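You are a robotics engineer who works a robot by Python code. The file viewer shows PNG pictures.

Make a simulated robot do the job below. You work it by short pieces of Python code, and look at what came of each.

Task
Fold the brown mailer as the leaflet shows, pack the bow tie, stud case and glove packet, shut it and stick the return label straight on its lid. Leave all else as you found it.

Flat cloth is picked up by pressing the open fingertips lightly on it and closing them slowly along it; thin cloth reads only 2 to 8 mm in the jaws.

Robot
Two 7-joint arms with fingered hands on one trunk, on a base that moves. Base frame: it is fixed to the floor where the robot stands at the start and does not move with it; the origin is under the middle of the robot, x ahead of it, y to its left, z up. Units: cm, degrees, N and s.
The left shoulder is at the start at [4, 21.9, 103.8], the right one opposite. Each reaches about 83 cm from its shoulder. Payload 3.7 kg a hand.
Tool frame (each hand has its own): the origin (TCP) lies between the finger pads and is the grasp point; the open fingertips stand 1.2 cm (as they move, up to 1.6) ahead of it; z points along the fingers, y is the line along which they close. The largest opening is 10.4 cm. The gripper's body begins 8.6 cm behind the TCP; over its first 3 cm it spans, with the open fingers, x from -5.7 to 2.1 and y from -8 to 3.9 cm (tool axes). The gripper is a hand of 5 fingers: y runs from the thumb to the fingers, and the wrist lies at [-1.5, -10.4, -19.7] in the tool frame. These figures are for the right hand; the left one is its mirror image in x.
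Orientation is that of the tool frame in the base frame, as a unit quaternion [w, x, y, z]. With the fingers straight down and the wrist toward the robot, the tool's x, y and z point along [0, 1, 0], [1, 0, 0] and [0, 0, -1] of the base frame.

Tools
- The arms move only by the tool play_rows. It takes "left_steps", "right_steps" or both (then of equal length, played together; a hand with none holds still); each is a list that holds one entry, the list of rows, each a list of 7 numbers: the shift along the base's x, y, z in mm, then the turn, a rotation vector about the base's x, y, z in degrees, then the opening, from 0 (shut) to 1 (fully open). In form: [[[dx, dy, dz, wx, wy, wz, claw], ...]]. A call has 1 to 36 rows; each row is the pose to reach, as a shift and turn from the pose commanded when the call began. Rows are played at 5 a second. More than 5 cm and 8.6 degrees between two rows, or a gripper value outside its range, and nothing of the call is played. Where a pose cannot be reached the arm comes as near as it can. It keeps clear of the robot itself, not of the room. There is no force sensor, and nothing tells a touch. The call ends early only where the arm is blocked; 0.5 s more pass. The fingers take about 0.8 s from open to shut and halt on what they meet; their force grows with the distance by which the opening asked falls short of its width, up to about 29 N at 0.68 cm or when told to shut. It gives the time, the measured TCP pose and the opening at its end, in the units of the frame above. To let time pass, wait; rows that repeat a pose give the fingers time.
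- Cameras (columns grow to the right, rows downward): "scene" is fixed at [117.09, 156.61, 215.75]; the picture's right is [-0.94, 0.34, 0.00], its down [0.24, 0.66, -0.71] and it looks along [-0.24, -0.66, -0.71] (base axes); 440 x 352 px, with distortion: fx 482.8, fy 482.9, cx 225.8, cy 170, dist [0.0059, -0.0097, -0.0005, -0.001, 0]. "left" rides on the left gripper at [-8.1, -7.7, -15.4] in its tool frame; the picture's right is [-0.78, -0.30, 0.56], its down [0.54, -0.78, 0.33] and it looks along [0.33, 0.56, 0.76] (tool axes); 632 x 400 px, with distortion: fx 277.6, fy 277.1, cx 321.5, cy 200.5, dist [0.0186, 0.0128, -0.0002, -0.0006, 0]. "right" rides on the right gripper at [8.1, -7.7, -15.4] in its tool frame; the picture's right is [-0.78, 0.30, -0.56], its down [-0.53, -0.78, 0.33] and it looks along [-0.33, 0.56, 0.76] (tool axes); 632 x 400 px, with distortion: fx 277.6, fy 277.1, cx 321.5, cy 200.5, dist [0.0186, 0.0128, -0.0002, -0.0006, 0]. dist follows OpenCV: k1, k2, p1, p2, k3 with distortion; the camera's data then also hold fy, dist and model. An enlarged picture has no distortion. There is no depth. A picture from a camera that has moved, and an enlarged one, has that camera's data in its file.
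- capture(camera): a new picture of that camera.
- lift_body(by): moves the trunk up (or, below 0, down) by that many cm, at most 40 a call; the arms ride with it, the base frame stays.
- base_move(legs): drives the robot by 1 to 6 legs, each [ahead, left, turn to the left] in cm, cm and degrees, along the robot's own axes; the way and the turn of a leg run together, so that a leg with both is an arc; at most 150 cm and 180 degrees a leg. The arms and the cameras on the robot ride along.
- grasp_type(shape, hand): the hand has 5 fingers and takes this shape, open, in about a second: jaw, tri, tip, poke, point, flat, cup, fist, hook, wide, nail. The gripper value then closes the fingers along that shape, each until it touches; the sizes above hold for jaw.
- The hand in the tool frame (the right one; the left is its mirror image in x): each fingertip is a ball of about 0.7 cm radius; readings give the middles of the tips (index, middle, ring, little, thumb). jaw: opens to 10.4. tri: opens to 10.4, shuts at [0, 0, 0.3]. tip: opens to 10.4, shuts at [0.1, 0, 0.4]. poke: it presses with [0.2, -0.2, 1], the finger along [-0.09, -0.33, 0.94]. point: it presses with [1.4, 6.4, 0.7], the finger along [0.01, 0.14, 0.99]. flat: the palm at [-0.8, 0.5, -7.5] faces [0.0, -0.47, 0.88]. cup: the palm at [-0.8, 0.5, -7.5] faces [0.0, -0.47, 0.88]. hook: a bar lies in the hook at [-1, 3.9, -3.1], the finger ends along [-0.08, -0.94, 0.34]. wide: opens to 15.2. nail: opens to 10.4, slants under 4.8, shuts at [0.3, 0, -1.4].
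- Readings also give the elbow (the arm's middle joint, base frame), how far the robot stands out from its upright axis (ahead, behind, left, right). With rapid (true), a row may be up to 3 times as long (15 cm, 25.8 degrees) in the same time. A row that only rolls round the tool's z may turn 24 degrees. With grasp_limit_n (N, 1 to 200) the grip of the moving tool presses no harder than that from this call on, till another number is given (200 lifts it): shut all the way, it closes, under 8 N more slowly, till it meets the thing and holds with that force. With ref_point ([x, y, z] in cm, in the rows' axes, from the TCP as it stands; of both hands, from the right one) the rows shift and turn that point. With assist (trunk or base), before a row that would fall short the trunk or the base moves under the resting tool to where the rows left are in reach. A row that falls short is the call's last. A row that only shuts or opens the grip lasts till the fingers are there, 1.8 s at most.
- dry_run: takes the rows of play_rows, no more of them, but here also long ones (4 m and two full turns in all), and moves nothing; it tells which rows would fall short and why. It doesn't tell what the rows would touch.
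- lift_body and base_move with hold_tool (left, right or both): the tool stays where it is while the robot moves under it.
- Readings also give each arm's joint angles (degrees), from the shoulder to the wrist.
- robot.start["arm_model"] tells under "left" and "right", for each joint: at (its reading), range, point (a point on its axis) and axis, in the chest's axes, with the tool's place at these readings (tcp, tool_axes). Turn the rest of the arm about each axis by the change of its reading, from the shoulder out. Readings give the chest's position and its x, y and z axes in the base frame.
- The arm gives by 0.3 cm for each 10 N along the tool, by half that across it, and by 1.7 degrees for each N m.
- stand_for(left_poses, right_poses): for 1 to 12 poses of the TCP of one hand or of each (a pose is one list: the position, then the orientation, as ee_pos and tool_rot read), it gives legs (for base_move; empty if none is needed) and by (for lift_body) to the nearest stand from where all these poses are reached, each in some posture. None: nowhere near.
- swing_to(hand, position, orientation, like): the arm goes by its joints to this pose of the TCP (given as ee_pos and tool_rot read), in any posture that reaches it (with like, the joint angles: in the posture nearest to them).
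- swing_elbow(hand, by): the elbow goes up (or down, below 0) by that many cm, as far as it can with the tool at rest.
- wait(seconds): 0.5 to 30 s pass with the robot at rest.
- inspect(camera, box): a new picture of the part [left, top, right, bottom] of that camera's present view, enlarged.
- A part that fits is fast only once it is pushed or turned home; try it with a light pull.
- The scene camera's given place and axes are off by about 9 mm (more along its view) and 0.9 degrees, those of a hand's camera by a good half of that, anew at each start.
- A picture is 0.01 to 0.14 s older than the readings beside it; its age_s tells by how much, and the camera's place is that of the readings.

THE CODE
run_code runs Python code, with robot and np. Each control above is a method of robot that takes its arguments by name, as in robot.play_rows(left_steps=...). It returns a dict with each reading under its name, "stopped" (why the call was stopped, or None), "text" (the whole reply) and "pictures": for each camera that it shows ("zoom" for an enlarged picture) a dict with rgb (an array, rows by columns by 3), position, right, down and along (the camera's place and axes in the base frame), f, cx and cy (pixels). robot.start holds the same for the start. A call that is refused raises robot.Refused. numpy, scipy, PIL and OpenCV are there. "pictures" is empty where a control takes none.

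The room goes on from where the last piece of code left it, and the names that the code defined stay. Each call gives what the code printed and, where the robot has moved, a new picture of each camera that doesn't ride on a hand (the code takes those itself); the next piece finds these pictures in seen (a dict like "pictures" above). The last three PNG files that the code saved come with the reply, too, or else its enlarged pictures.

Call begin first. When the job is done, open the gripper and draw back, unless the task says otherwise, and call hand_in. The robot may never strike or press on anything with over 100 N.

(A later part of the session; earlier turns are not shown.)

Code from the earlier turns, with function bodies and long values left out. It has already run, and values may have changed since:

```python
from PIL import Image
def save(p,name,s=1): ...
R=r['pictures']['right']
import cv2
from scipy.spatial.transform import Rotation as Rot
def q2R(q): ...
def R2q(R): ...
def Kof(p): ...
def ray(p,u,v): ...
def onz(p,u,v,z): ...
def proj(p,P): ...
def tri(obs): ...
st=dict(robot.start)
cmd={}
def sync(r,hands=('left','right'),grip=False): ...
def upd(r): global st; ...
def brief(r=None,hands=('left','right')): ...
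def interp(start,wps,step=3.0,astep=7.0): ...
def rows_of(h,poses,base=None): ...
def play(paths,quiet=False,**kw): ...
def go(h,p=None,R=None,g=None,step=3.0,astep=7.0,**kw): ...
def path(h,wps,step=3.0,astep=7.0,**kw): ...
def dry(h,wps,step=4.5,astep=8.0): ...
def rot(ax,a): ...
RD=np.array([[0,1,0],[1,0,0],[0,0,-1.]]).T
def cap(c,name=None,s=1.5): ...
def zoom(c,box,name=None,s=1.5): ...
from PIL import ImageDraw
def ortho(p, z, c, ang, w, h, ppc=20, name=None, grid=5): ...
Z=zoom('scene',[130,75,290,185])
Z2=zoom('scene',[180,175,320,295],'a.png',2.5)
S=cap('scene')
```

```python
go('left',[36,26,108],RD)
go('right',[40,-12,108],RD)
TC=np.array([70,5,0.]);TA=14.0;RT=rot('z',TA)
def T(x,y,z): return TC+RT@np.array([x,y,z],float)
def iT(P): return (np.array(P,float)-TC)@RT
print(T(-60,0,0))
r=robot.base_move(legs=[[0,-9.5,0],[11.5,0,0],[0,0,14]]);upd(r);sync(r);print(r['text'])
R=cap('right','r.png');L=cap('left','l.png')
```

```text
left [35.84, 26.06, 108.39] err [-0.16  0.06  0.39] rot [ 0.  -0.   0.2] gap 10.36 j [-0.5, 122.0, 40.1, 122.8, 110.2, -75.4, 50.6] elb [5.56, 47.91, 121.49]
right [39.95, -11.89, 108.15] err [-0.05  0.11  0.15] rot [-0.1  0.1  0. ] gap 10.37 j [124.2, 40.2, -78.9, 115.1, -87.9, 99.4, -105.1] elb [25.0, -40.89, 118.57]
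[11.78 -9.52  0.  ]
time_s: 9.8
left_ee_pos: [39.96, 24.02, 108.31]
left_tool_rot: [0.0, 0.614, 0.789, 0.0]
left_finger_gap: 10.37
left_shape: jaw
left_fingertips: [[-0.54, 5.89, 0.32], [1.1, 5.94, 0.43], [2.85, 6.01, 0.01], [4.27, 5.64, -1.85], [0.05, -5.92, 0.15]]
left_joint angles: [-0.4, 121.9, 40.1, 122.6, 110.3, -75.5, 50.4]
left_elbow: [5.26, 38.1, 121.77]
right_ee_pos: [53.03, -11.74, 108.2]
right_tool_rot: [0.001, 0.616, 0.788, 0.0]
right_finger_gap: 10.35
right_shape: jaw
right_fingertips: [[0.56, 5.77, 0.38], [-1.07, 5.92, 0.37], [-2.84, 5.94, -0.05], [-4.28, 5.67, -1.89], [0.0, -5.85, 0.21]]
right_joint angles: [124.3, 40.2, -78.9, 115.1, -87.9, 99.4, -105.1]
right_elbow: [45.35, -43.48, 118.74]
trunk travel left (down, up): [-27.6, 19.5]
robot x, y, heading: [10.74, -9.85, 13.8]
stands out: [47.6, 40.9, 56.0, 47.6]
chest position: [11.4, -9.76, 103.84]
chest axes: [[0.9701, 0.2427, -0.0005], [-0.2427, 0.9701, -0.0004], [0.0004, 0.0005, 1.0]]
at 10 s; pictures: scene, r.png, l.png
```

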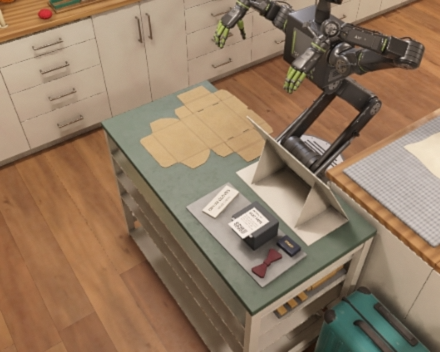

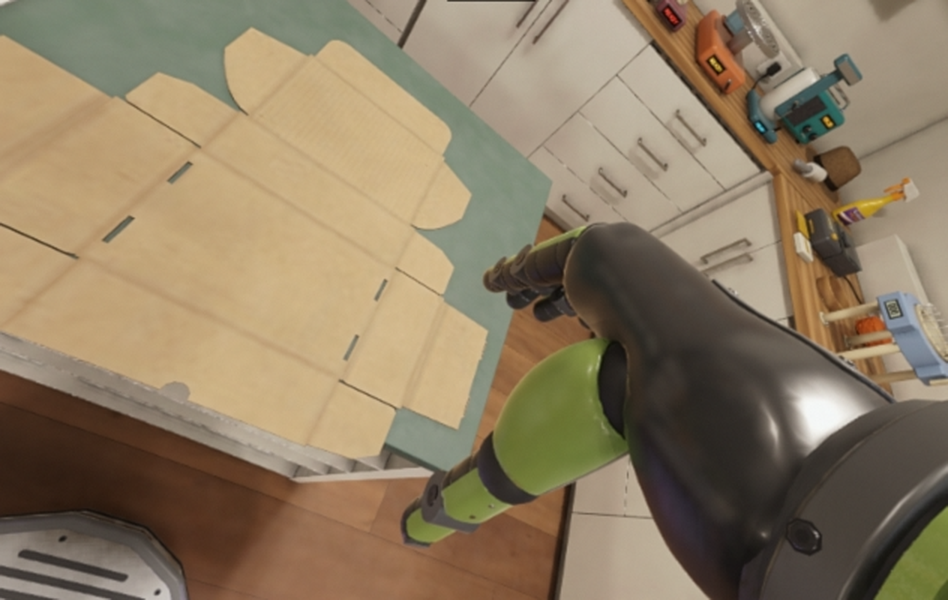

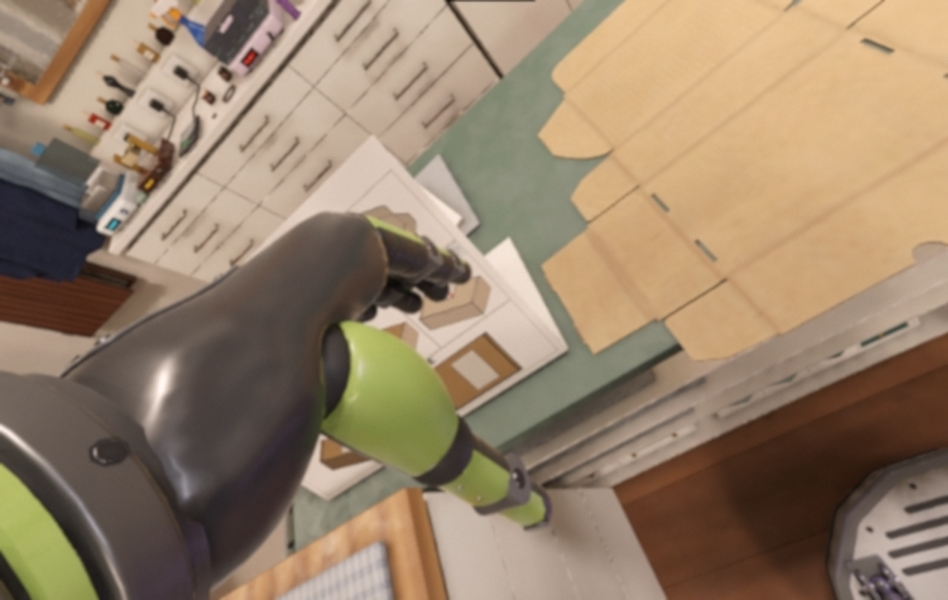

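```python
def O(yaw=0,pitch=0,roll=0):
    # in table frame: pitch>0 swings the fingers forward(+x'), roll>0 swings them to +y'
    return RT@rot('z',yaw)@rot('x',roll)@rot('y',-pitch)@RD
def snap(c):
    r=robot.capture(camera=c);p=dict(r['pictures'][c]);p['cam']=c
    if c!='scene':
        p['tp']=np.array(st[c+'_ee_pos'],float);p['tR']=q2R(st[c+'_tool_rot'])
    return p
views=[snap('right'),snap('left')]
go('left',T(-28,30,110),O(0))
for p,Ro in [((-8,-14,100),O(0)),((-2,-8,104),O(-25)),((-5,-16,98),O(30,-10)),((-14,-12,95),O(-10,20)),((2,-14,106),O(15,0,10))]:
    go('right',T(*p),Ro); views.append(snap('right'))
go('right',T(-20,-28,108),O(0))
for p,Ro in [((-12,12,104),O(0)),((-6,8,106),O(25)),((-8,12,102),O(-30,-10)),((-16,10,96),O(10,20)),((-3,10,110),O(-15,0,-10))]:
    go('left',T(*p),Ro); views.append(snap('left'))
def sheet(ims,name,cols=3):
    h,w=ims[0].shape[:2];rows=(len(ims)+cols-1)//cols
    M=np.zeros((rows*h,cols*w,3),np.uint8)
    for i,m in enumerate(ims): M[i//cols*h:(i//cols+1)*h,i%cols*w:(i%cols+1)*w]=m
    Image.fromarray(M).save(name)
sheet([ortho(v,80.2,[70,5],14,60,56,6) for v in views],'a.png',4)
```

```text
left [35.52, 27.68, 110.04] err [-0.05  0.34  0.04] rot [0.  0.  0.2] gap 10.37 j [9.1, 112.8, 38.1, 122.0, 111.2, -86.2, 44.0] elb [2.22, 40.52, 117.34]
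right [65.75, -10.33, 99.98] err [ 0.13  0.19 -0.02] rot [-0.1 -0.1 -0. ] gap 10.35 j [110.2, 38.8, -86.6, 101.0, -104.2, 85.6, -117.7] elb [48.7, -42.07, 112.86]
right [70.08, -3.16, 103.95] err [ 0.09  0.09 -0.05] rot [-0.1 -0.1 -0.1] gap 10.35 j [114.0, 15.4, -89.9, 72.8, -106.6, 97.1, -101.8] elb [50.03, -29.33, 116.14]
right [68.92, -11.84, 98.17] err [-0.1  -0.11  0.17] rot [-0.1 -0.1  0.2] gap 10.35 j [103.3, 37.3, -81.3, 82.0, -89.1, 82.1, -164.0] elb [49.68, -40.65, 110.33]
right [59.32, -9.96, 95.12] err [0.   0.07 0.12] rot [ 0.2 -0.2 -0.3] gap 10.35 j [104.5, 37.9, -91.2, 131.3, -132.6, 100.1, -81.1] elb [49.46, -41.3, 110.44]
right [75.46, -8.34, 106.07] err [ 0.13 -0.24  0.07] rot [-0.1  0.5  0.1] gap 10.35 j [106.9, 29.0, -77.1, 62.5, -90.9, 77.9, -156.1] elb [50.34, -36.49, 112.76]
right [57.44, -26.74, 108.21] err [0.07 0.27 0.21] rot [-0.2  0.1  0.1] gap 10.35 j [119.7, 64.7, -74.2, 114.4, -89.0, 99.8, -130.8] elb [40.1, -54.04, 111.76]
left [55.55, 13.65, 103.95] err [ 0.1  -0.09 -0.05] rot [0.1 0.2 0.2] gap 10.37 j [-39.6, 146.2, 64.0, 105.0, 96.4, -69.6, 67.5] elb [23.42, 32.54, 124.6]
left [57.01, 13.07, 104.61] err [-5.23  1.76 -1.39] rot [ -0.1   0.2 -18.6] gap 10.37 j [-60.1, 146.7, 90.2, 100.5, 82.2, -91.1, 72.3] elb [29.4, 33.73, 117.68]
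left [54.09, 16.7, 100.55] err [-5.24  1.99 -1.45] rot [ -3.4   1.  -18.8] gap 10.37 j [-54.7, 136.2, 72.7, 93.1, 119.4, -69.2, -1.6] elb [24.27, 37.24, 117.34]
left [47.47, 13.19, 94.96] err [-4.59  2.36 -1.04] rot [  5.5   4.2 -20.2] gap 10.37 j [-44.3, 133.4, 61.0, 144.1, 55.8, -70.8, 92.7] elb [21.24, 37.55, 119.71]
left [59.84, 16.29, 108.93] err [-4.83  2.31 -1.07] rot [ -0.8  -2.1 -21.7] gap 10.37 j [-52.1, 140.2, 75.2, 79.6, 123.6, -65.4, 5.5] elb [25.25, 35.9, 119.53]
at 34 s; pictures: scene, a.png
```

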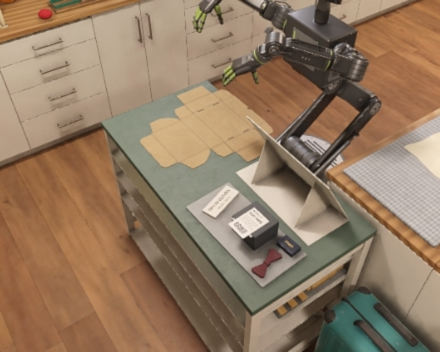

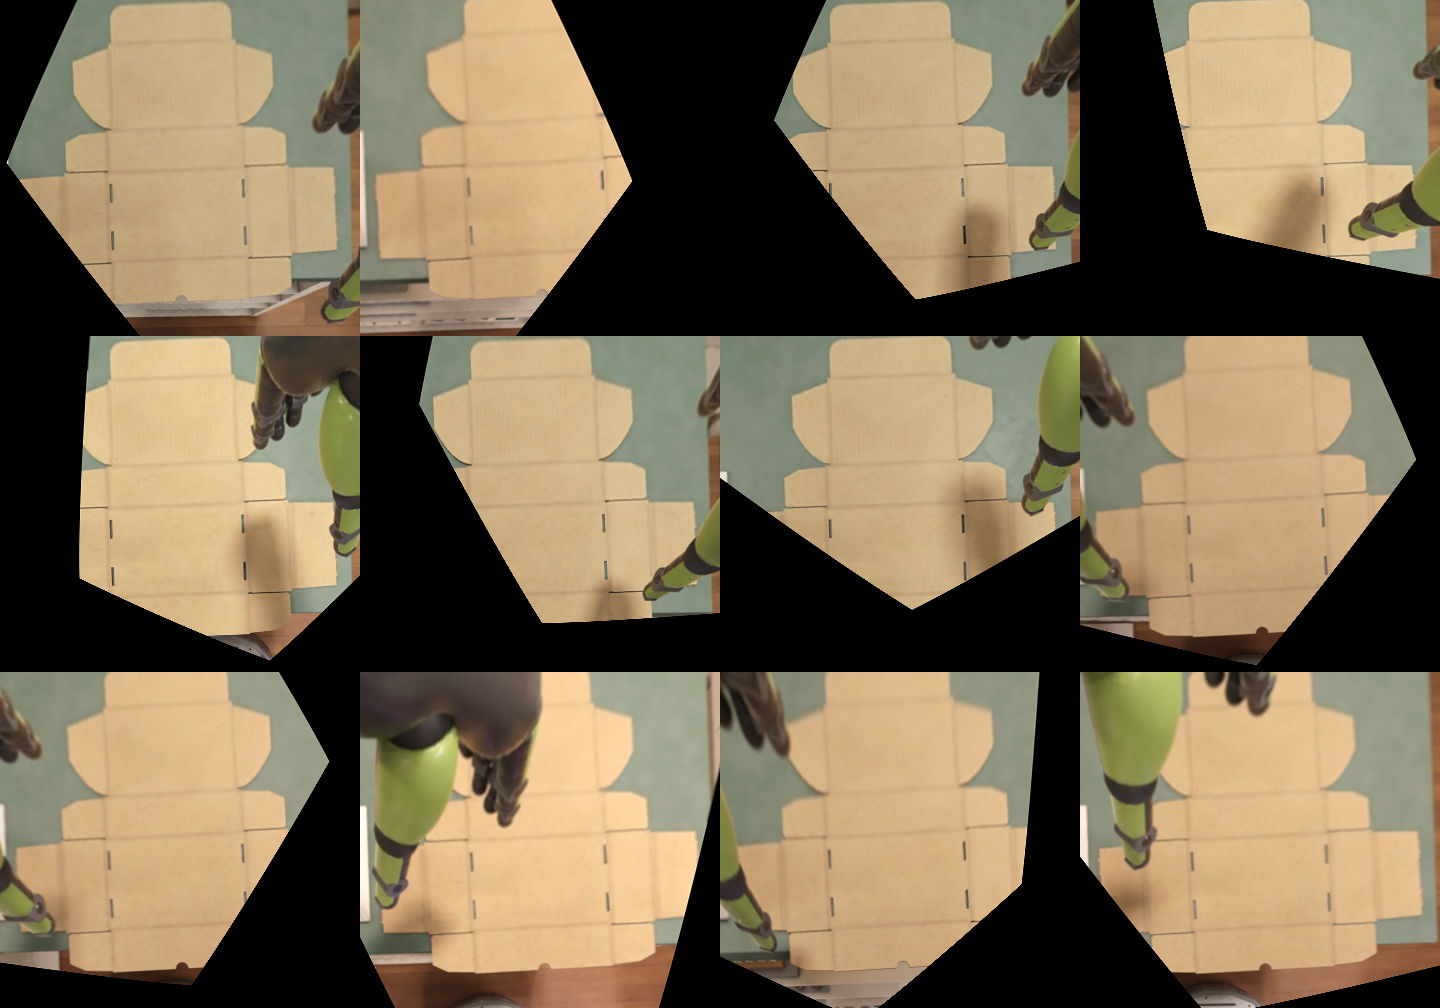

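```python
sync(st,('left',))
AM=robot.start['arm_model']
def chest(r=None):
    r=r or st; return np.array(r['chest position'],float),np.array(r['chest axes'],float).T
def rodr(a,t):
    K=np.array([[0,-a[2],a[1]],[a[2],0,-a[0]],[-a[1],a[0],0]]);return np.eye(3)+np.sin(t)*K+(1-np.cos(t))*K@K
AMc={h:(np.array(AM[h]['at']),np.array(AM[h]['point']),np.array(AM[h]['axis'])/np.linalg.norm(AM[h]['axis'],axis=1)[:,None],np.array(AM[h]['tcp']),Rot.from_matrix(np.array(AM[h]['tool_axes']).T).as_matrix(),np.array(AM[h]['range'])) for h in AM}
def fk(h,q,ch=None):
    at,pt,ax,tcp,ta,rg=AMc[h];cp,cR=ch or chest()
    R=cR.copy();t=cp.copy();P=[];A=[]
    for i in range(7):
        P.append(R@pt[i]+t);A.append(R@ax[i])
        Ri=rodr(ax[i],np.radians(q[i]-at[i]));t=t+R@(pt[i]-Ri@pt[i]);R=R@Ri
    return R@tcp+t,R@ta,np.array(P),np.array(A)
for h in ('left','right'):
    p,Rm,P,A=fk(h,st[h+'_joint angles']);print(p,st[h+'_ee_pos'],P[3],st[h+'_elbow'],np.degrees(Rot.from_matrix(Rm@q2R(st[h+'_tool_rot']).T).as_rotvec()))
    print((P-p)@Rm, A@Rm)
def ik(h,p,R,q0,ch=None,it=60,center=0.02):
    rg=AMc[h][5];q=np.array(q0,float);mid=rg.mean(1);half=(rg[:,1]-rg[:,0])/2
    for k in range(it):
        pp,RR,P,A=fk(h,q,ch)
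        e=np.r_[(p-pp),20*Rot.from_matrix(R@RR.T).as_rotvec()]
        J=np.r_[np.cross(A,pp-P).T,20*A.T]
        Ji=J.T@np.linalg.inv(J@J.T+2.0*np.eye(6))
        u=(q-mid)/half
        dq=Ji@e+(np.eye(7)-np.linalg.pinv(J)@J)@(-center*u**5*3)*(k<it-10)
        dq*=min(1,0.3/np.abs(dq).max())
        q=np.clip(q+np.degrees(dq),rg[:,0]+1,rg[:,1]-1)
        if center==0 and np.linalg.norm(e)<0.02: break
    pp,RR,P,A=fk(h,q,ch)
    return q,np.linalg.norm(np.r_[(p-pp),20*Rot.from_matrix(R@RR.T).as_rotvec()]),P
def iks(h,p,R,n=25,ch=None,show=True):
    rg=AMc[h][5];out=[];rng=np.random.default_rng(0)
    for i in range(n):
        q,e,P=ik(h,p,R,rng.uniform(rg[:,0],rg[:,1]),ch,center=0.1)
        if e<0.3 and all(np.abs(q-o[1]).max()>25 for o in out):
            out.append((np.minimum(q-rg[:,0],rg[:,1]-q).min(),q,P[3]))
    out.sort(key=lambda o:-o[0])
    if show:
        for m,q,e in out: print('margin %.0f'%m,np.round(q),'elbow(T)',np.round(iT(e)))
    return out
iks('left',T(-8,5,90),O(0));print();iks('right',T(-8,-5,90),O(0));
```

```text
[ 59.81  16.11 108.97] [59.84, 16.29, 108.93] [ 25.39  35.47 119.3 ] [25.25, 35.9, 119.53] [0.18 0.17 0.04]
[[-27.16 -40.5    8.57]
 [-21.78 -44.6    7.44]
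 [-14.38 -43.45   1.57]
 [  2.43 -38.84 -12.33]
 [  3.23 -29.83 -15.49]
 [  1.49 -10.45 -19.72]
 [  1.49  -7.13 -15.33]] [[-0.78  0.6   0.17]
 [ 0.51  0.46  0.73]
 [-0.78 -0.12  0.62]
 [ 0.58  0.22  0.78]
 [ 0.09 -0.97  0.21]
 [-1.   -0.08  0.06]
 [ 0.   -0.6  -0.8 ]]
[ 57.59 -27.03 108.07] [57.68, -26.87, 108.17] [ 40.   -54.2  111.73] [39.87, -54.16, 111.65] [-0.    0.04 -0.04]
[[ 12.73 -36.58   4.4 ]
 [  5.88 -36.59   4.42]
 [ -2.74 -33.09   2.44]
 [-22.07 -23.7   -3.52]
 [-16.37 -18.65  -9.34]
 [ -1.5  -10.45 -19.72]
 [ -1.49  -7.14 -15.33]] [[-1.   -0.    0.  ]
 [ 0.    0.5   0.87]
 [-0.91  0.37 -0.21]
 [-0.12 -0.69 -0.71]
 [ 0.75  0.41 -0.52]
 [ 0.65 -0.61  0.46]
 [ 0.    0.6   0.8 ]]
margin 39 [ 107.   27. -101.  103. -112.   76.  -99.] elbow(T) [-28.  34. 112.]
margin 21 [ 85.  25. -73. 103.  53. -94.  70.] elbow(T) [-27.  33. 102.]

margin 39 [ 108.   25. -101.  102. -112.   76.  -99.] elbow(T) [-28. -34. 112.]
margin 20 [ 85.  24. -73. 102.  53. -95.  71.] elbow(T) [-27. -34. 102.]
at 34 s; pictures: none, as the robot has not moved
```

```python
from scipy.optimize import least_squares
ref=ortho(views[0],80.2,[70,5],14,64,60,18,'a.png')
sheet([ortho(views[i],80.2,[70,5],14,64,60,10) for i in (4,7,9,11)],'b.png',2)
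for v in views:
    print(v['cam'],(np.array(v['position'])-v['tp'])@v['tR'],np.array(v['along'])@v['tR'],np.array(v['right'])@v['tR'])
```

```text
right [  8.06  -7.5  -15.41] [-0.33  0.56  0.76] [-0.78  0.3  -0.56]
left [ -8.11  -7.79 -15.48] [0.33 0.56 0.76] [-0.78 -0.3   0.56]
right [  8.03  -7.5  -15.46] [-0.33  0.55  0.76] [-0.78  0.3  -0.56]
right [  8.13  -7.6  -15.31] [-0.34  0.56  0.76] [-0.77  0.3  -0.56]
right [  8.23  -7.44 -15.37] [-0.33  0.56  0.76] [-0.77  0.3  -0.56]
right [  7.93  -7.56 -15.44] [-0.33  0.56  0.76] [-0.78  0.3  -0.56]
right [  8.03  -7.57 -15.33] [-0.33  0.56  0.76] [-0.78  0.29 -0.56]
left [ -8.17  -7.74 -15.61] [0.33 0.56 0.76] [-0.78 -0.3   0.56]
left [ -8.23  -7.65 -15.3 ] [0.33 0.56 0.76] [-0.77 -0.3   0.56]
left [ -8.12  -7.66 -15.39] [0.33 0.56 0.76] [-0.78 -0.3   0.56]
left [ -8.38  -7.62 -15.39] [0.34 0.55 0.76] [-0.78 -0.29  0.56]
left [ -8.25  -7.61 -15.43] [0.33 0.55 0.76] [-0.78 -0.3   0.56]
at 34 s; pictures: a.png, b.png
```

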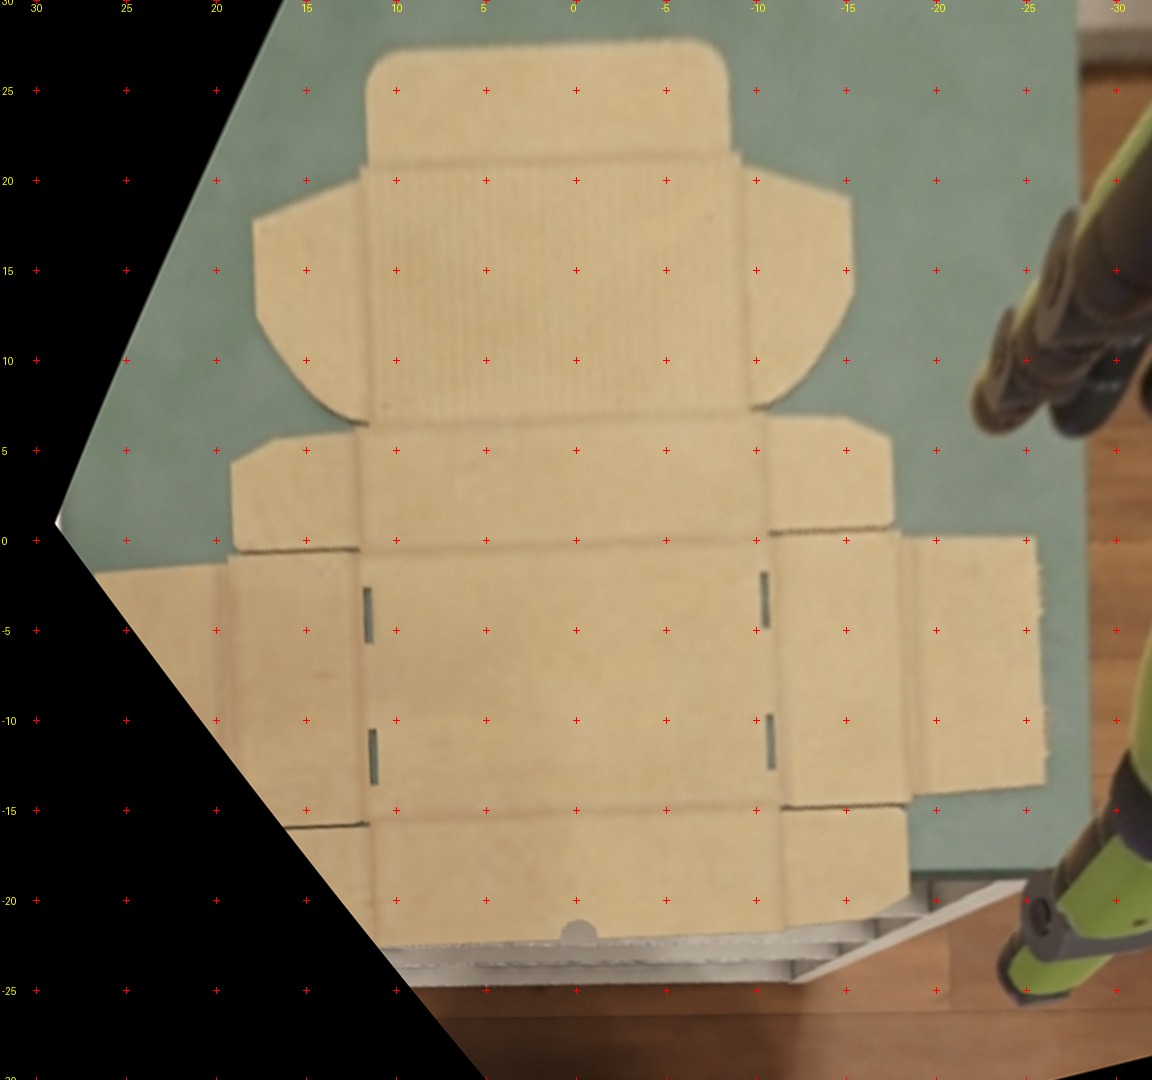

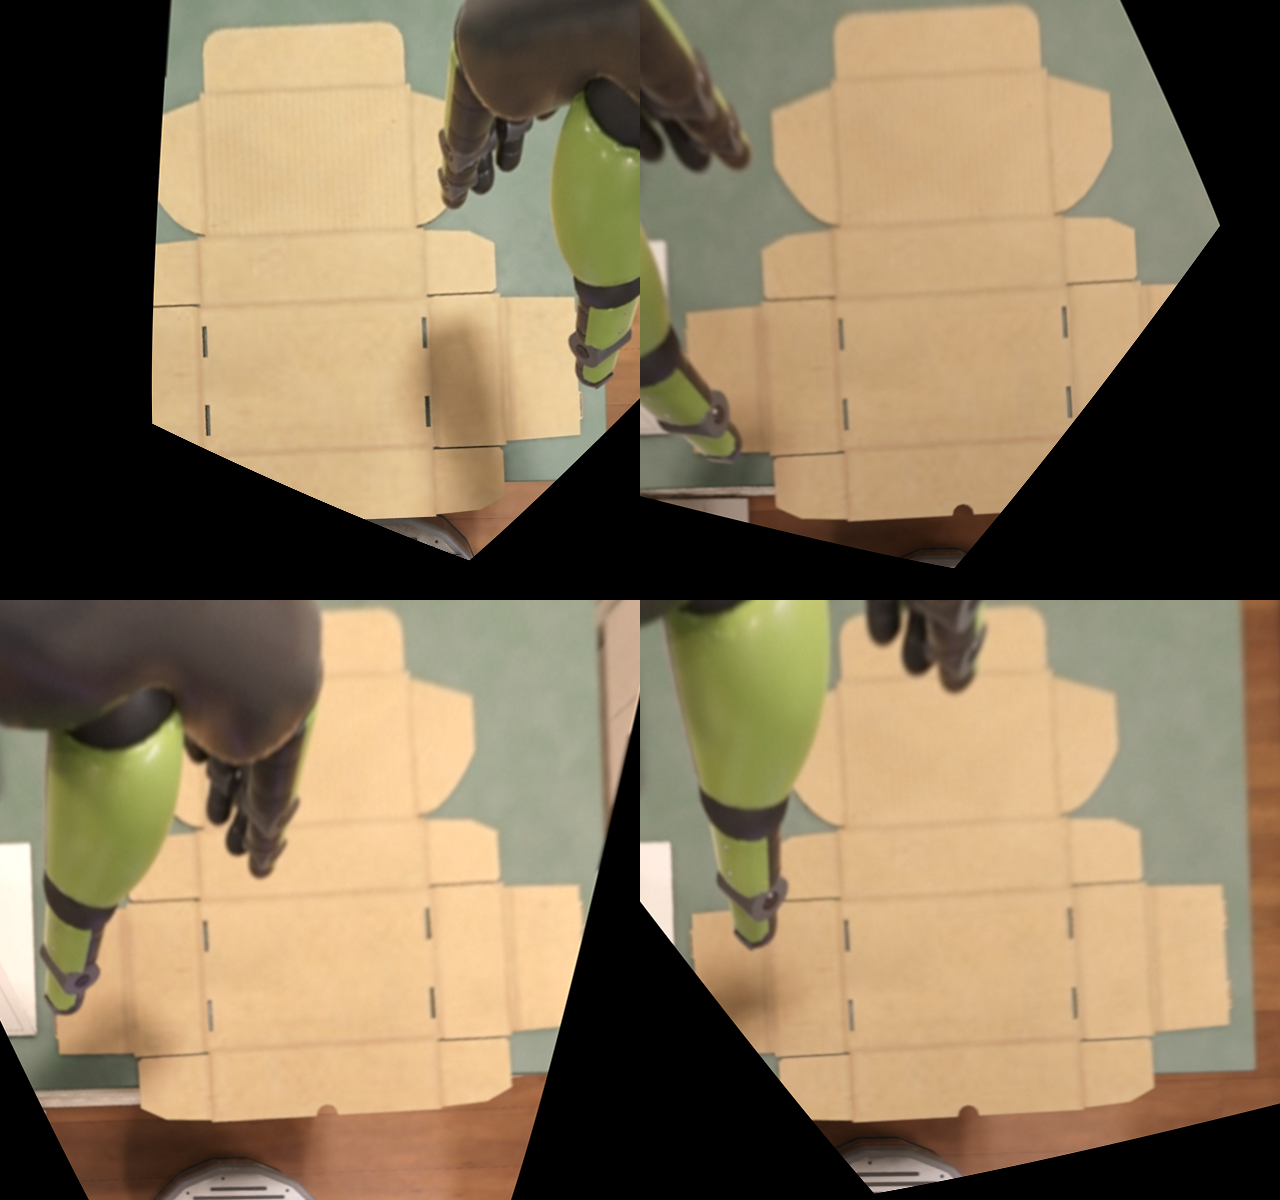

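```python
feat=[(367,615),(373,757),(765,600),(771,742),(253,220),(850,198),(231,463),(891,438),(365,424),(752,408),(360,165),(739,153),(1036,537),(1045,784),(360,550),(768,533),(781,808),(368,824),(375,60),(715,48),(900,535),(230,555),(910,800)]
def px2T(u,v): return T((540-v)/18,(576-u)/18,80.2)
def gray(im):
    g=im.astype(np.float32); return cv2.GaussianBlur(g[...,0],(0,0),1.5)
gref=gray(ref)
Zs=zoom('scene',[130,75,290,185]);Zs['cam']='scene'
allv=views+[Zs]
obs=[]
for vi,v in enumerate(allv):
    im=ortho(v,80.2,[70,5],14,64,60,18);g=gray(im)
    off=np.array([65,25]) if v['cam']=='scene' else np.array([0,0])
    for fi,(u,w) in enumerate(feat):
        h=36;s=30
        tp=gref[max(w-h,0):w+h,u-h:u+h]
        u2,w2=u+off[0],w+off[1]
        y0=max(w2-h-s,0);x0=u2-h-s
        sr=g[y0:w2+h+s,x0:u2+h+s]
        if sr.shape[1]<2*h+5: continue
        m=cv2.matchTemplate(sr,tp,cv2.TM_CCOEFF_NORMED);_,mx,_,loc=cv2.minMaxLoc(m)
        if mx<0.88: continue
        if sr[loc[1]:loc[1]+2*h,loc[0]:loc[0]+2*h].min()<5: continue
        uu,vv=x0+loc[0]+h,y0+loc[1]+h
        obs.append((vi,fi,proj(v,px2T(uu,vv))[0]))
print(len(obs),np.bincount([o[0] for o in obs]))
def corr(p,x):
    M=np.array([p['right'],p['down'],p['along']],float).T
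    M=Rot.from_matrix(M).as_matrix()
    q=dict(p);q['position']=np.array(p['position'])+M@x[:3];M2=M@Rot.from_rotvec(np.radians(x[3:6])).as_matrix()
    q['right'],q['down'],q['along']=M2.T;return q
ci={'left':0,'right':1,'scene':2}
X0=np.array([px2T(*f) for f in feat])
def res(x):
    X=x[18:18+3*len(feat)].reshape(-1,3);pv=x[18+3*len(feat):].reshape(-1,6);out=[]
    cs=[corr(v,x[6*ci[v['cam']]:6*ci[v['cam']]+6]+pv[i]) for i,v in enumerate(allv)]
    for vi,c in enumerate(cs):
        o=[a for a in obs if a[0]==vi]
        out.append(((proj(c,X[[a[1] for a in o]])-np.array([a[2] for a in o]))/(0.5 if vi<len(views) else 1.0)).ravel())
    out.append(x[:18]/np.array([.35,.35,.35,.35,.35,.35]*2+[.6,.6,1,.6,.6,.6]))
    out.append((pv/np.array([.05,.05,.05,.06,.06,.06])).ravel())
    out.append((X-X0).ravel()/5)
    return np.concatenate(out)
sol=least_squares(res,np.r_[np.zeros(18),X0.ravel(),np.zeros(6*len(allv))],loss='soft_l1',max_nfev=25)
print(np.sqrt(np.mean(sol.fun**2)),sol.x[:18].reshape(3,6))
Xf=sol.x[18:18+3*len(feat)].reshape(-1,3);print(iT(Xf));print(sol.x[18+3*len(feat):].reshape(-1,6))
```

```text
204 [23 12 12 11 12 14 13 17 16 16 17 20 21]
1.2921077643634786 [[ 0.12  0.48 -0.46  0.32  0.23  0.57]
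 [ 0.33  0.11 -0.42  0.36  0.07 -0.09]
 [-0.17  0.09  0.85 -0.6   0.09 -0.59]]
[[ -4.01  11.73  80.33]
 [-11.98  11.34  80.33]
 [ -3.05 -10.62  80.34]
 [-11.02 -10.99  80.34]
 [ 18.39  18.29  80.26]
 [ 19.73 -15.35  80.25]
 [  4.5   19.39  80.41]
 [  6.15 -17.69  80.27]
 [  6.78  11.94  80.27]
 [  7.84  -9.81  80.24]
 [ 21.5   12.35  80.24]
 [ 22.31  -9.04  80.21]
 [  0.55 -25.79  80.35]
 [-13.35 -26.32  80.38]
 [ -0.3   12.17  80.24]
 [  0.76 -10.77  80.3 ]
 [-14.73 -11.54  80.32]
 [-15.78  11.58  80.35]
 [ 27.46  11.56  80.21]
 [ 28.17  -7.65  80.27]
 [  0.71 -18.23  80.22]
 [ -0.62  19.5   80.28]
 [-14.28 -18.76  80.4 ]]
[[-0.01 -0.   -0.    0.01 -0.02 -0.01]
 [-0.01  0.01 -0.    0.01 -0.    0.02]
 [ 0.03  0.    0.01  0.01  0.03 -0.03]
 [ 0.01  0.02  0.   -0.02  0.02 -0.02]
 [ 0.03  0.07 -0.01 -0.09  0.03  0.03]
 [-0.05 -0.04 -0.04  0.02 -0.07  0.05]
 [-0.02 -0.03  0.02  0.03 -0.01 -0.01]
 [ 0.04 -0.03  0.06  0.01  0.02 -0.01]
 [-0.    0.02  0.   -0.    0.01  0.02]
 [-0.   -0.01 -0.02  0.01 -0.    0.02]
 [-0.01  0.01 -0.08  0.02 -0.   -0.01]
 [-0.01  0.02  0.02 -0.07 -0.02 -0.02]
 [-0.    0.    0.   -0.    0.   -0.  ]]
at 34 s; pictures: 049_zoom.png
```

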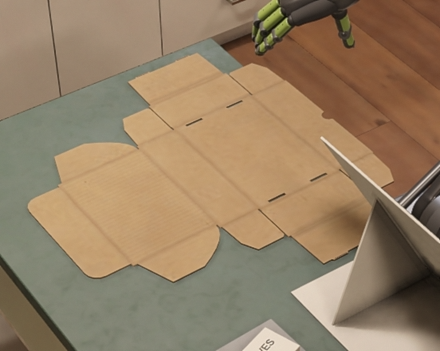

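```python
CAL={c:sol.x[6*i:6*i+6].copy() for c,i in ci.items()}
Ms=Rot.from_matrix(np.array([Zs['right'],Zs['down'],Zs['along']],float).T).as_matrix()
Sd=Ms@CAL['scene'][:3];SR=Rot.from_rotvec(Ms@np.radians(CAL['scene'][3:])).as_matrix()
def fix(p,c,par=None):
    q=dict(p);q['cam']=c
    if c=='scene': d,Rr=Sd,SR
    else:
        par=par or p
        M=Rot.from_matrix(np.array([par['right'],par['down'],par['along']],float).T).as_matrix()
        d=M@CAL[c][:3];Rr=Rot.from_rotvec(M@np.radians(CAL[c][3:])).as_matrix()
    q['position']=np.array(p['position'])+d
    for k in ('right','down','along'): q[k]=Rr@np.array(p[k])
    return q
rawlast={}
def cap(c,name=None,s=1.5):
    p=robot.capture(camera=c)['pictures'][c];rawlast[c]=(st['time_s'],p)
    if name: save(p,name,s)
    return fix(p,c)
def zoom(c,box,name=None,s=1.5):
    if c!='scene' and (c not in rawlast or rawlast[c][0]!=st['time_s']): cap(c)
    p=robot.inspect(camera=c,box=[int(b) for b in box])['pictures']['zoom']
    if name: save(p,name,s)
    return fix(p,c,rawlast[c][1] if c!='scene' else None)
S0=fix(robot.start['pictures']['scene'],'scene')
def look(c,P,rad,name=None,s=1.5):
    p=S0 if c=='scene' else cap(c)
    u,v=proj(p,P)[0];d=(np.array(P)-p['position'])@p['along'];H,W=p['rgb'].shape[:2]
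    hh=max(p['f']*rad/d,H/14);hw=hh*W/H
    if hh>H/2: hh,hw=H/2,W/2
    u=np.clip(u,hw,W-hw);v=np.clip(v,hh,H-hh)
    return zoom(c,[u-hw,v-hh,u+hw,v+hh],name,s)
BO=T(-7.5,0.37,80.0);BA=16.55
def B(x,y,z): return BO+rot('z',BA)@np.array([x,y,z],float)
def iB(P): return (np.array(P,float)-BO)@rot('z',BA)
def OB(yaw=0,pitch=0,roll=0): return rot('z',BA)@rot('z',yaw)@rot('x',roll)@rot('y',-pitch)@RD
print(iB(Xf))
z1=look('left',B(0,10,0),12);z2=look('left',B(18,-8,0),14)
ortho(z1,80.3,B(0,12,0),BA,32,32,32,'a.png',grid=2)
ortho(z2,80.3,B(20,-6,0),BA,32,32,32,'b.png',grid=2)
def swing(h,p,R,like=None):
    a={} if like is None else {'like':[float(x) for x in like]}
    r=robot.swing_to(hand=h,position=[float(x) for x in p],orientation=R2q(R),**a);upd(r);cmd[h]=[np.array(p,float),R,cmd[h][2]];brief(r,(h,));return r
go('left',T(-22,14,112),O(0))
print(st['text'])
```

```text
[[  3.99  11.19   0.33]
 [ -3.99  11.16   0.33]
 [  3.96 -11.17   0.34]
 [ -4.02 -11.19   0.34]
 [ 26.66  16.75   0.26]
 [ 26.5  -16.91   0.25]
 [ 12.84  18.46   0.41]
 [ 12.83 -18.64   0.27]
 [ 14.79  10.92   0.27]
 [ 14.87 -10.85   0.24]
 [ 29.5   10.68   0.24]
 [ 29.36 -10.73   0.21]
 [  6.88 -26.5    0.35]
 [ -7.03 -26.41   0.38]
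 [  7.72  11.47   0.24]
 [  7.75 -11.5    0.3 ]
 [ -7.75 -11.58   0.32]
 [ -7.78  11.56   0.35]
 [ 35.42   9.63   0.21]
 [ 35.28  -9.6    0.27]
 [  7.37 -18.94   0.22]
 [  7.73  18.8    0.28]
 [ -7.62 -18.81   0.4 ]]
left [45.27, 13.4, 111.75] err [ 0.    0.14 -0.25] rot [0.3 0.2 0.7] gap 10.37 j [-22.0, 139.8, 66.3, 112.5, 110.7, -79.9, 65.8] elb [15.15, 33.41, 126.95]
time_s: 35.7
left_ee_pos: [45.27, 13.4, 111.75]
left_tool_rot: [-0.003, 0.611, 0.792, 0.001]
left_finger_gap: 10.37
left_shape: jaw
left_fingertips: [[-0.54, 5.89, 0.32], [1.1, 5.94, 0.43], [2.85, 6.01, 0.01], [4.27, 5.64, -1.85], [0.05, -5.92, 0.15]]
left_joint angles: [-22.0, 139.8, 66.3, 112.5, 110.7, -79.9, 65.8]
left_elbow: [15.15, 33.41, 126.95]
right_ee_pos: [57.58, -26.89, 108.12]
right_tool_rot: [-0.001, 0.615, 0.789, -0.002]
right_finger_gap: 10.35
right_shape: jaw
right_fingertips: [[0.56, 5.77, 0.38], [-1.07, 5.92, 0.37], [-2.84, 5.94, -0.05], [-4.28, 5.67, -1.89], [0.0, -5.85, 0.21]]
right_joint angles: [119.6, 64.8, -74.3, 114.5, -89.0, 99.7, -130.7]
right_elbow: [39.87, -54.16, 111.65]
left joints allow a turn about the tool's z of: [130.0, -30.0]
trunk travel left (down, up): [-27.6, 19.5]
robot x, y, heading: [10.74, -9.85, 13.8]
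stands out: [48.3, 40.9, 48.1, 57.0]
chest position: [11.47, -9.84, 103.89]
chest axes: [[0.9702, 0.2424, -0.0001], [-0.2424, 0.9702, 0.0009], [0.0003, -0.0009, 1.0]]
at 36 s; pictures: scene, a.png, b.png
```

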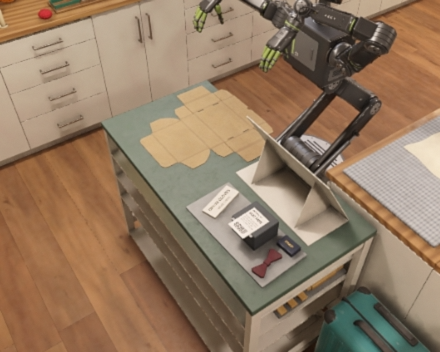

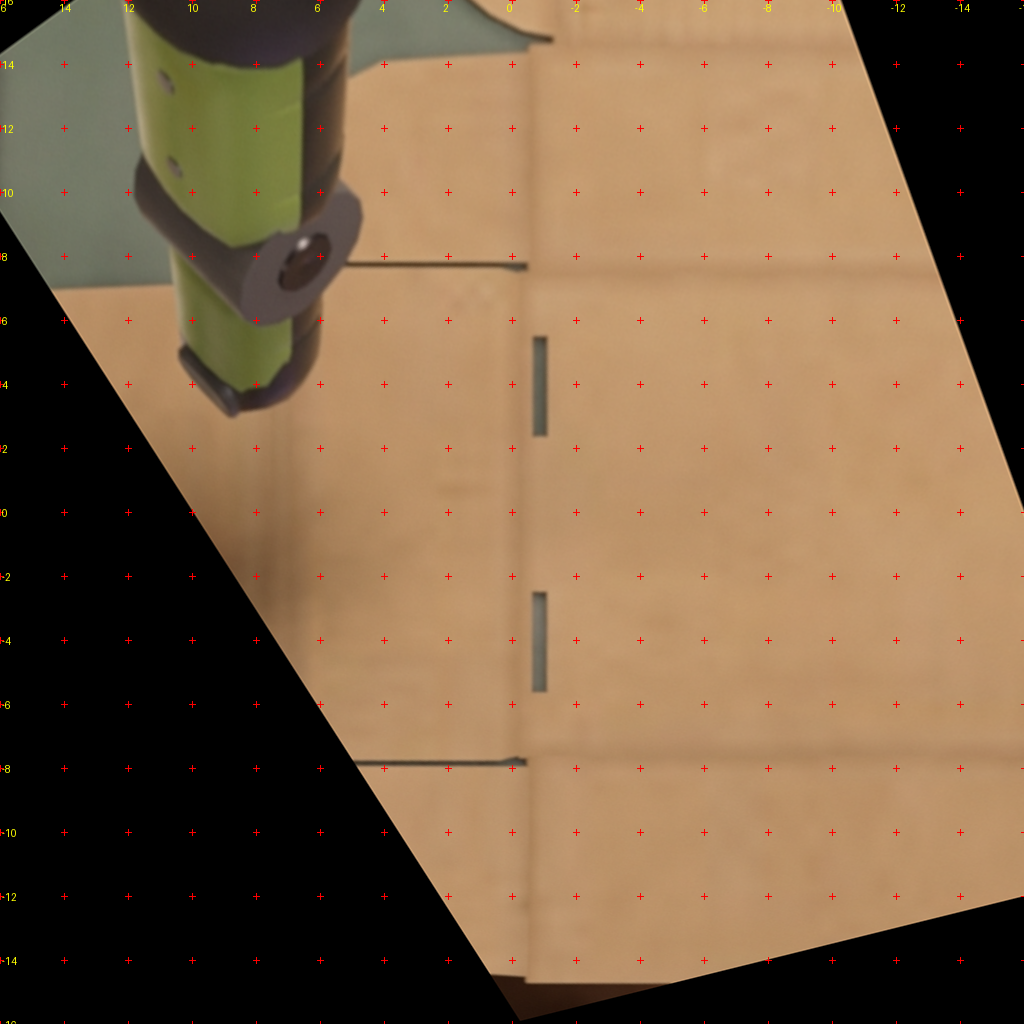

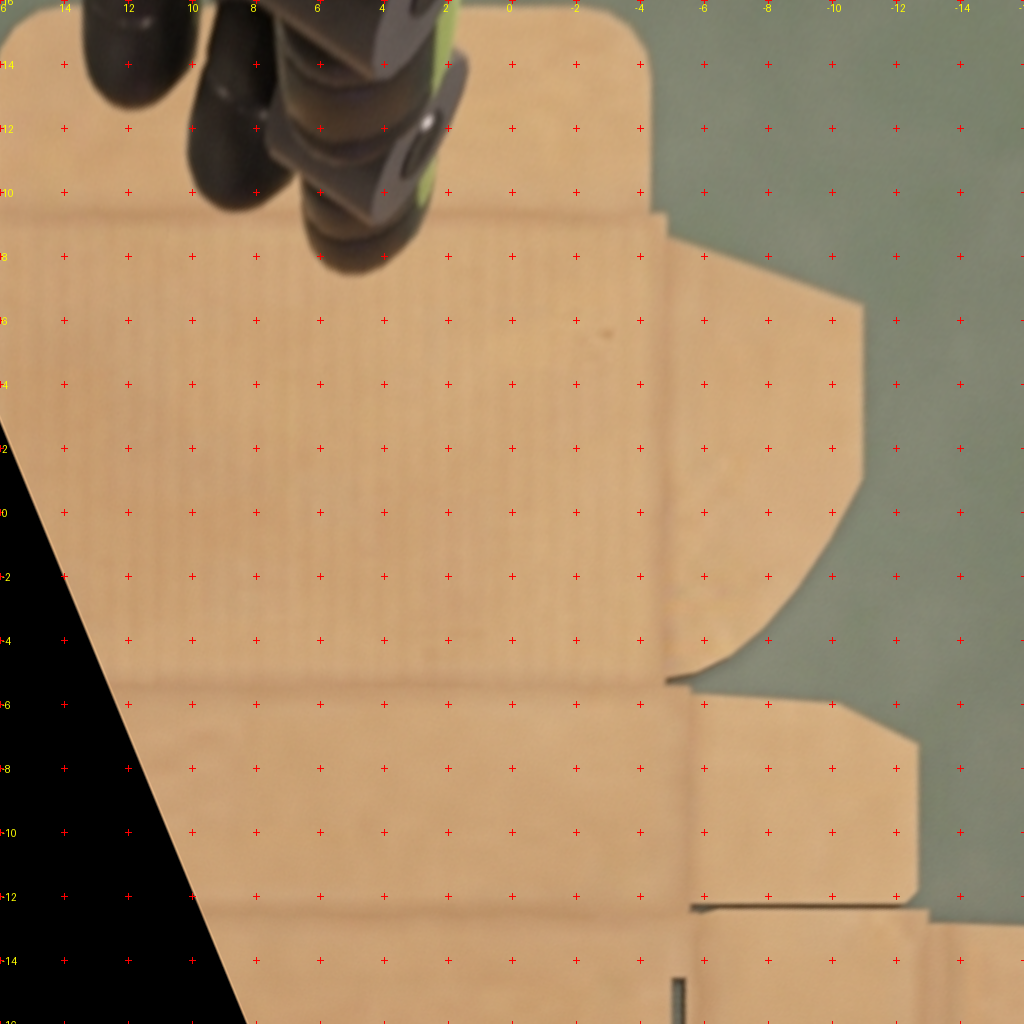

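```python
def lift(by,**kw):
    r=robot.lift_body(by=by,**kw);upd(r)
    if not kw:
        for h in cmd: cmd[h][0]=cmd[h][0]+np.array([0,0,by])
    brief(r);print(r['chest position'])
def play(paths,quiet=False,**kw):
    n=max(len(v) for v in paths.values())
    paths={h:list(v)+[v[-1]]*(n-len(v)) for h,v in paths.items()}
    for i in range(0,n,36):
        a={h+'_steps':[rows_of(h,v[i:i+36])] for h,v in paths.items()}
        r=robot.play_rows(**a,**kw); upd(r)
        for h,v in paths.items(): cmd[h]=list(v[i:i+36][-1])
        extra=[l for l in r['text'].split('\n') if l.strip() and not l.startswith(('time_s','left_','right_','trunk travel','robot x','stands out','chest ','left joints allow','right joints allow'))]
        if extra: print('>>',extra)
        big=max(np.linalg.norm(np.array(r[h+'_ee_pos'])-cmd[h][0]) for h in paths)
        if r['stopped'] or any('short' in l for l in extra) or big>2.5:
            brief(r,tuple(paths)); sync(r,tuple(paths)); raise RuntimeError('fell short or stopped')
    if not quiet: brief(r,tuple(paths))
    return True
lift(15)
o=iks('left',T(-22,22,125),O(0))
```

```text
left [45.35, 13.34, 126.85] err [ 0.08  0.08 -0.15] rot [0.1 0.5 0.6] gap 10.37 j [-22.3, 139.6, 66.8, 112.2, 110.7, -80.3, 65.5] elb [15.32, 33.58, 142.1]
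right [57.75, -26.91, 123.06] err [0.38 0.1  0.06] rot [-0.1  0.2  0.1] gap 10.35 j [121.2, 65.1, -76.1, 114.6, -88.6, 99.0, -130.8] elb [39.83, -54.27, 127.25]
[11.5, -9.8, 118.75]
margin 20 [-14. 127.  54. 117. 109. -77.  55.] elbow(T) [-50.  46. 138.]
margin 20 [ -13.  127.   53.  117.  -71.   77. -125.] elbow(T) [-51.  46. 139.]
margin 18 [ 133.   58.  -85.  117.  -82.   97. -121.] elbow(T) [-43.  47. 132.]
margin 16 [131.  58. -82. 117.  97. -99.  60.] elbow(T) [-43.  47. 131.]
at 38 s; pictures: scene
```

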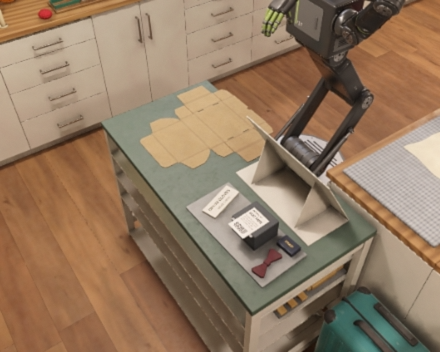

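```python
r=swing('left',T(-18,22,123),O(0),like=[120,50,-80,112,-88,98,-120]);print(r['text'])
def shape(h,s):
    r=robot.grasp_type(shape=s,hand=h);upd(r);cmd[h][2]=1.0;print(s,r[h+'_fingertips'],r[h+'_finger_gap']);return r
go('right',T(-8,-8,112),O(0))
L=cap('left','l.png')
```

```text
left [47.23, 22.03, 123.07] err [0.02 0.04 0.07] rot [-0.2 -0.1  0.2] gap 10.38 j [125.9, 56.4, -84.3, 114.0, -88.7, 94.5, -122.1] elb [18.53, 40.92, 130.28]
time_s: 44.5
left_ee_pos: [47.23, 22.03, 123.07]
left_tool_rot: [0.002, 0.614, 0.789, -0.001]
left_finger_gap: 10.38
left_shape: jaw
left_fingertips: [[-0.54, 5.89, 0.32], [1.1, 5.94, 0.43], [2.85, 6.01, 0.01], [4.27, 5.64, -1.85], [0.05, -5.92, 0.15]]
left_joint angles: [125.9, 56.4, -84.3, 114.0, -88.7, 94.5, -122.1]
left_elbow: [18.53, 40.92, 130.28]
right_ee_pos: [57.64, -26.9, 123.09]
right_tool_rot: [-0.001, 0.615, 0.789, -0.002]
right_finger_gap: 10.35
right_shape: jaw
right_fingertips: [[0.56, 5.77, 0.38], [-1.07, 5.92, 0.37], [-2.84, 5.94, -0.05], [-4.28, 5.67, -1.89], [0.0, -5.85, 0.21]]
right_joint angles: [121.0, 65.2, -76.1, 114.9, -88.7, 98.9, -130.6]
right_elbow: [39.73, -54.1, 127.41]
trunk travel left (down, up): [-42.6, 4.5]
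robot x, y, heading: [10.74, -9.85, 13.8]
stands out: [50.1, 32.4, 53.9, 57.0]
chest position: [11.6, -9.71, 119.0]
chest axes: [[0.9702, 0.2424, -0.0015], [-0.2424, 0.9702, 0.0002], [0.0015, 0.0002, 1.0]]
right [64.61, -4.53, 112.45] err [0.44 0.17 0.45] rot [-0.2  0.1  0.1] gap 10.35 j [106.0, 30.2, -86.0, 100.1, -108.9, 86.8, -110.3] elb [50.3, -37.51, 126.83]
at 47 s; pictures: scene, l.png
```

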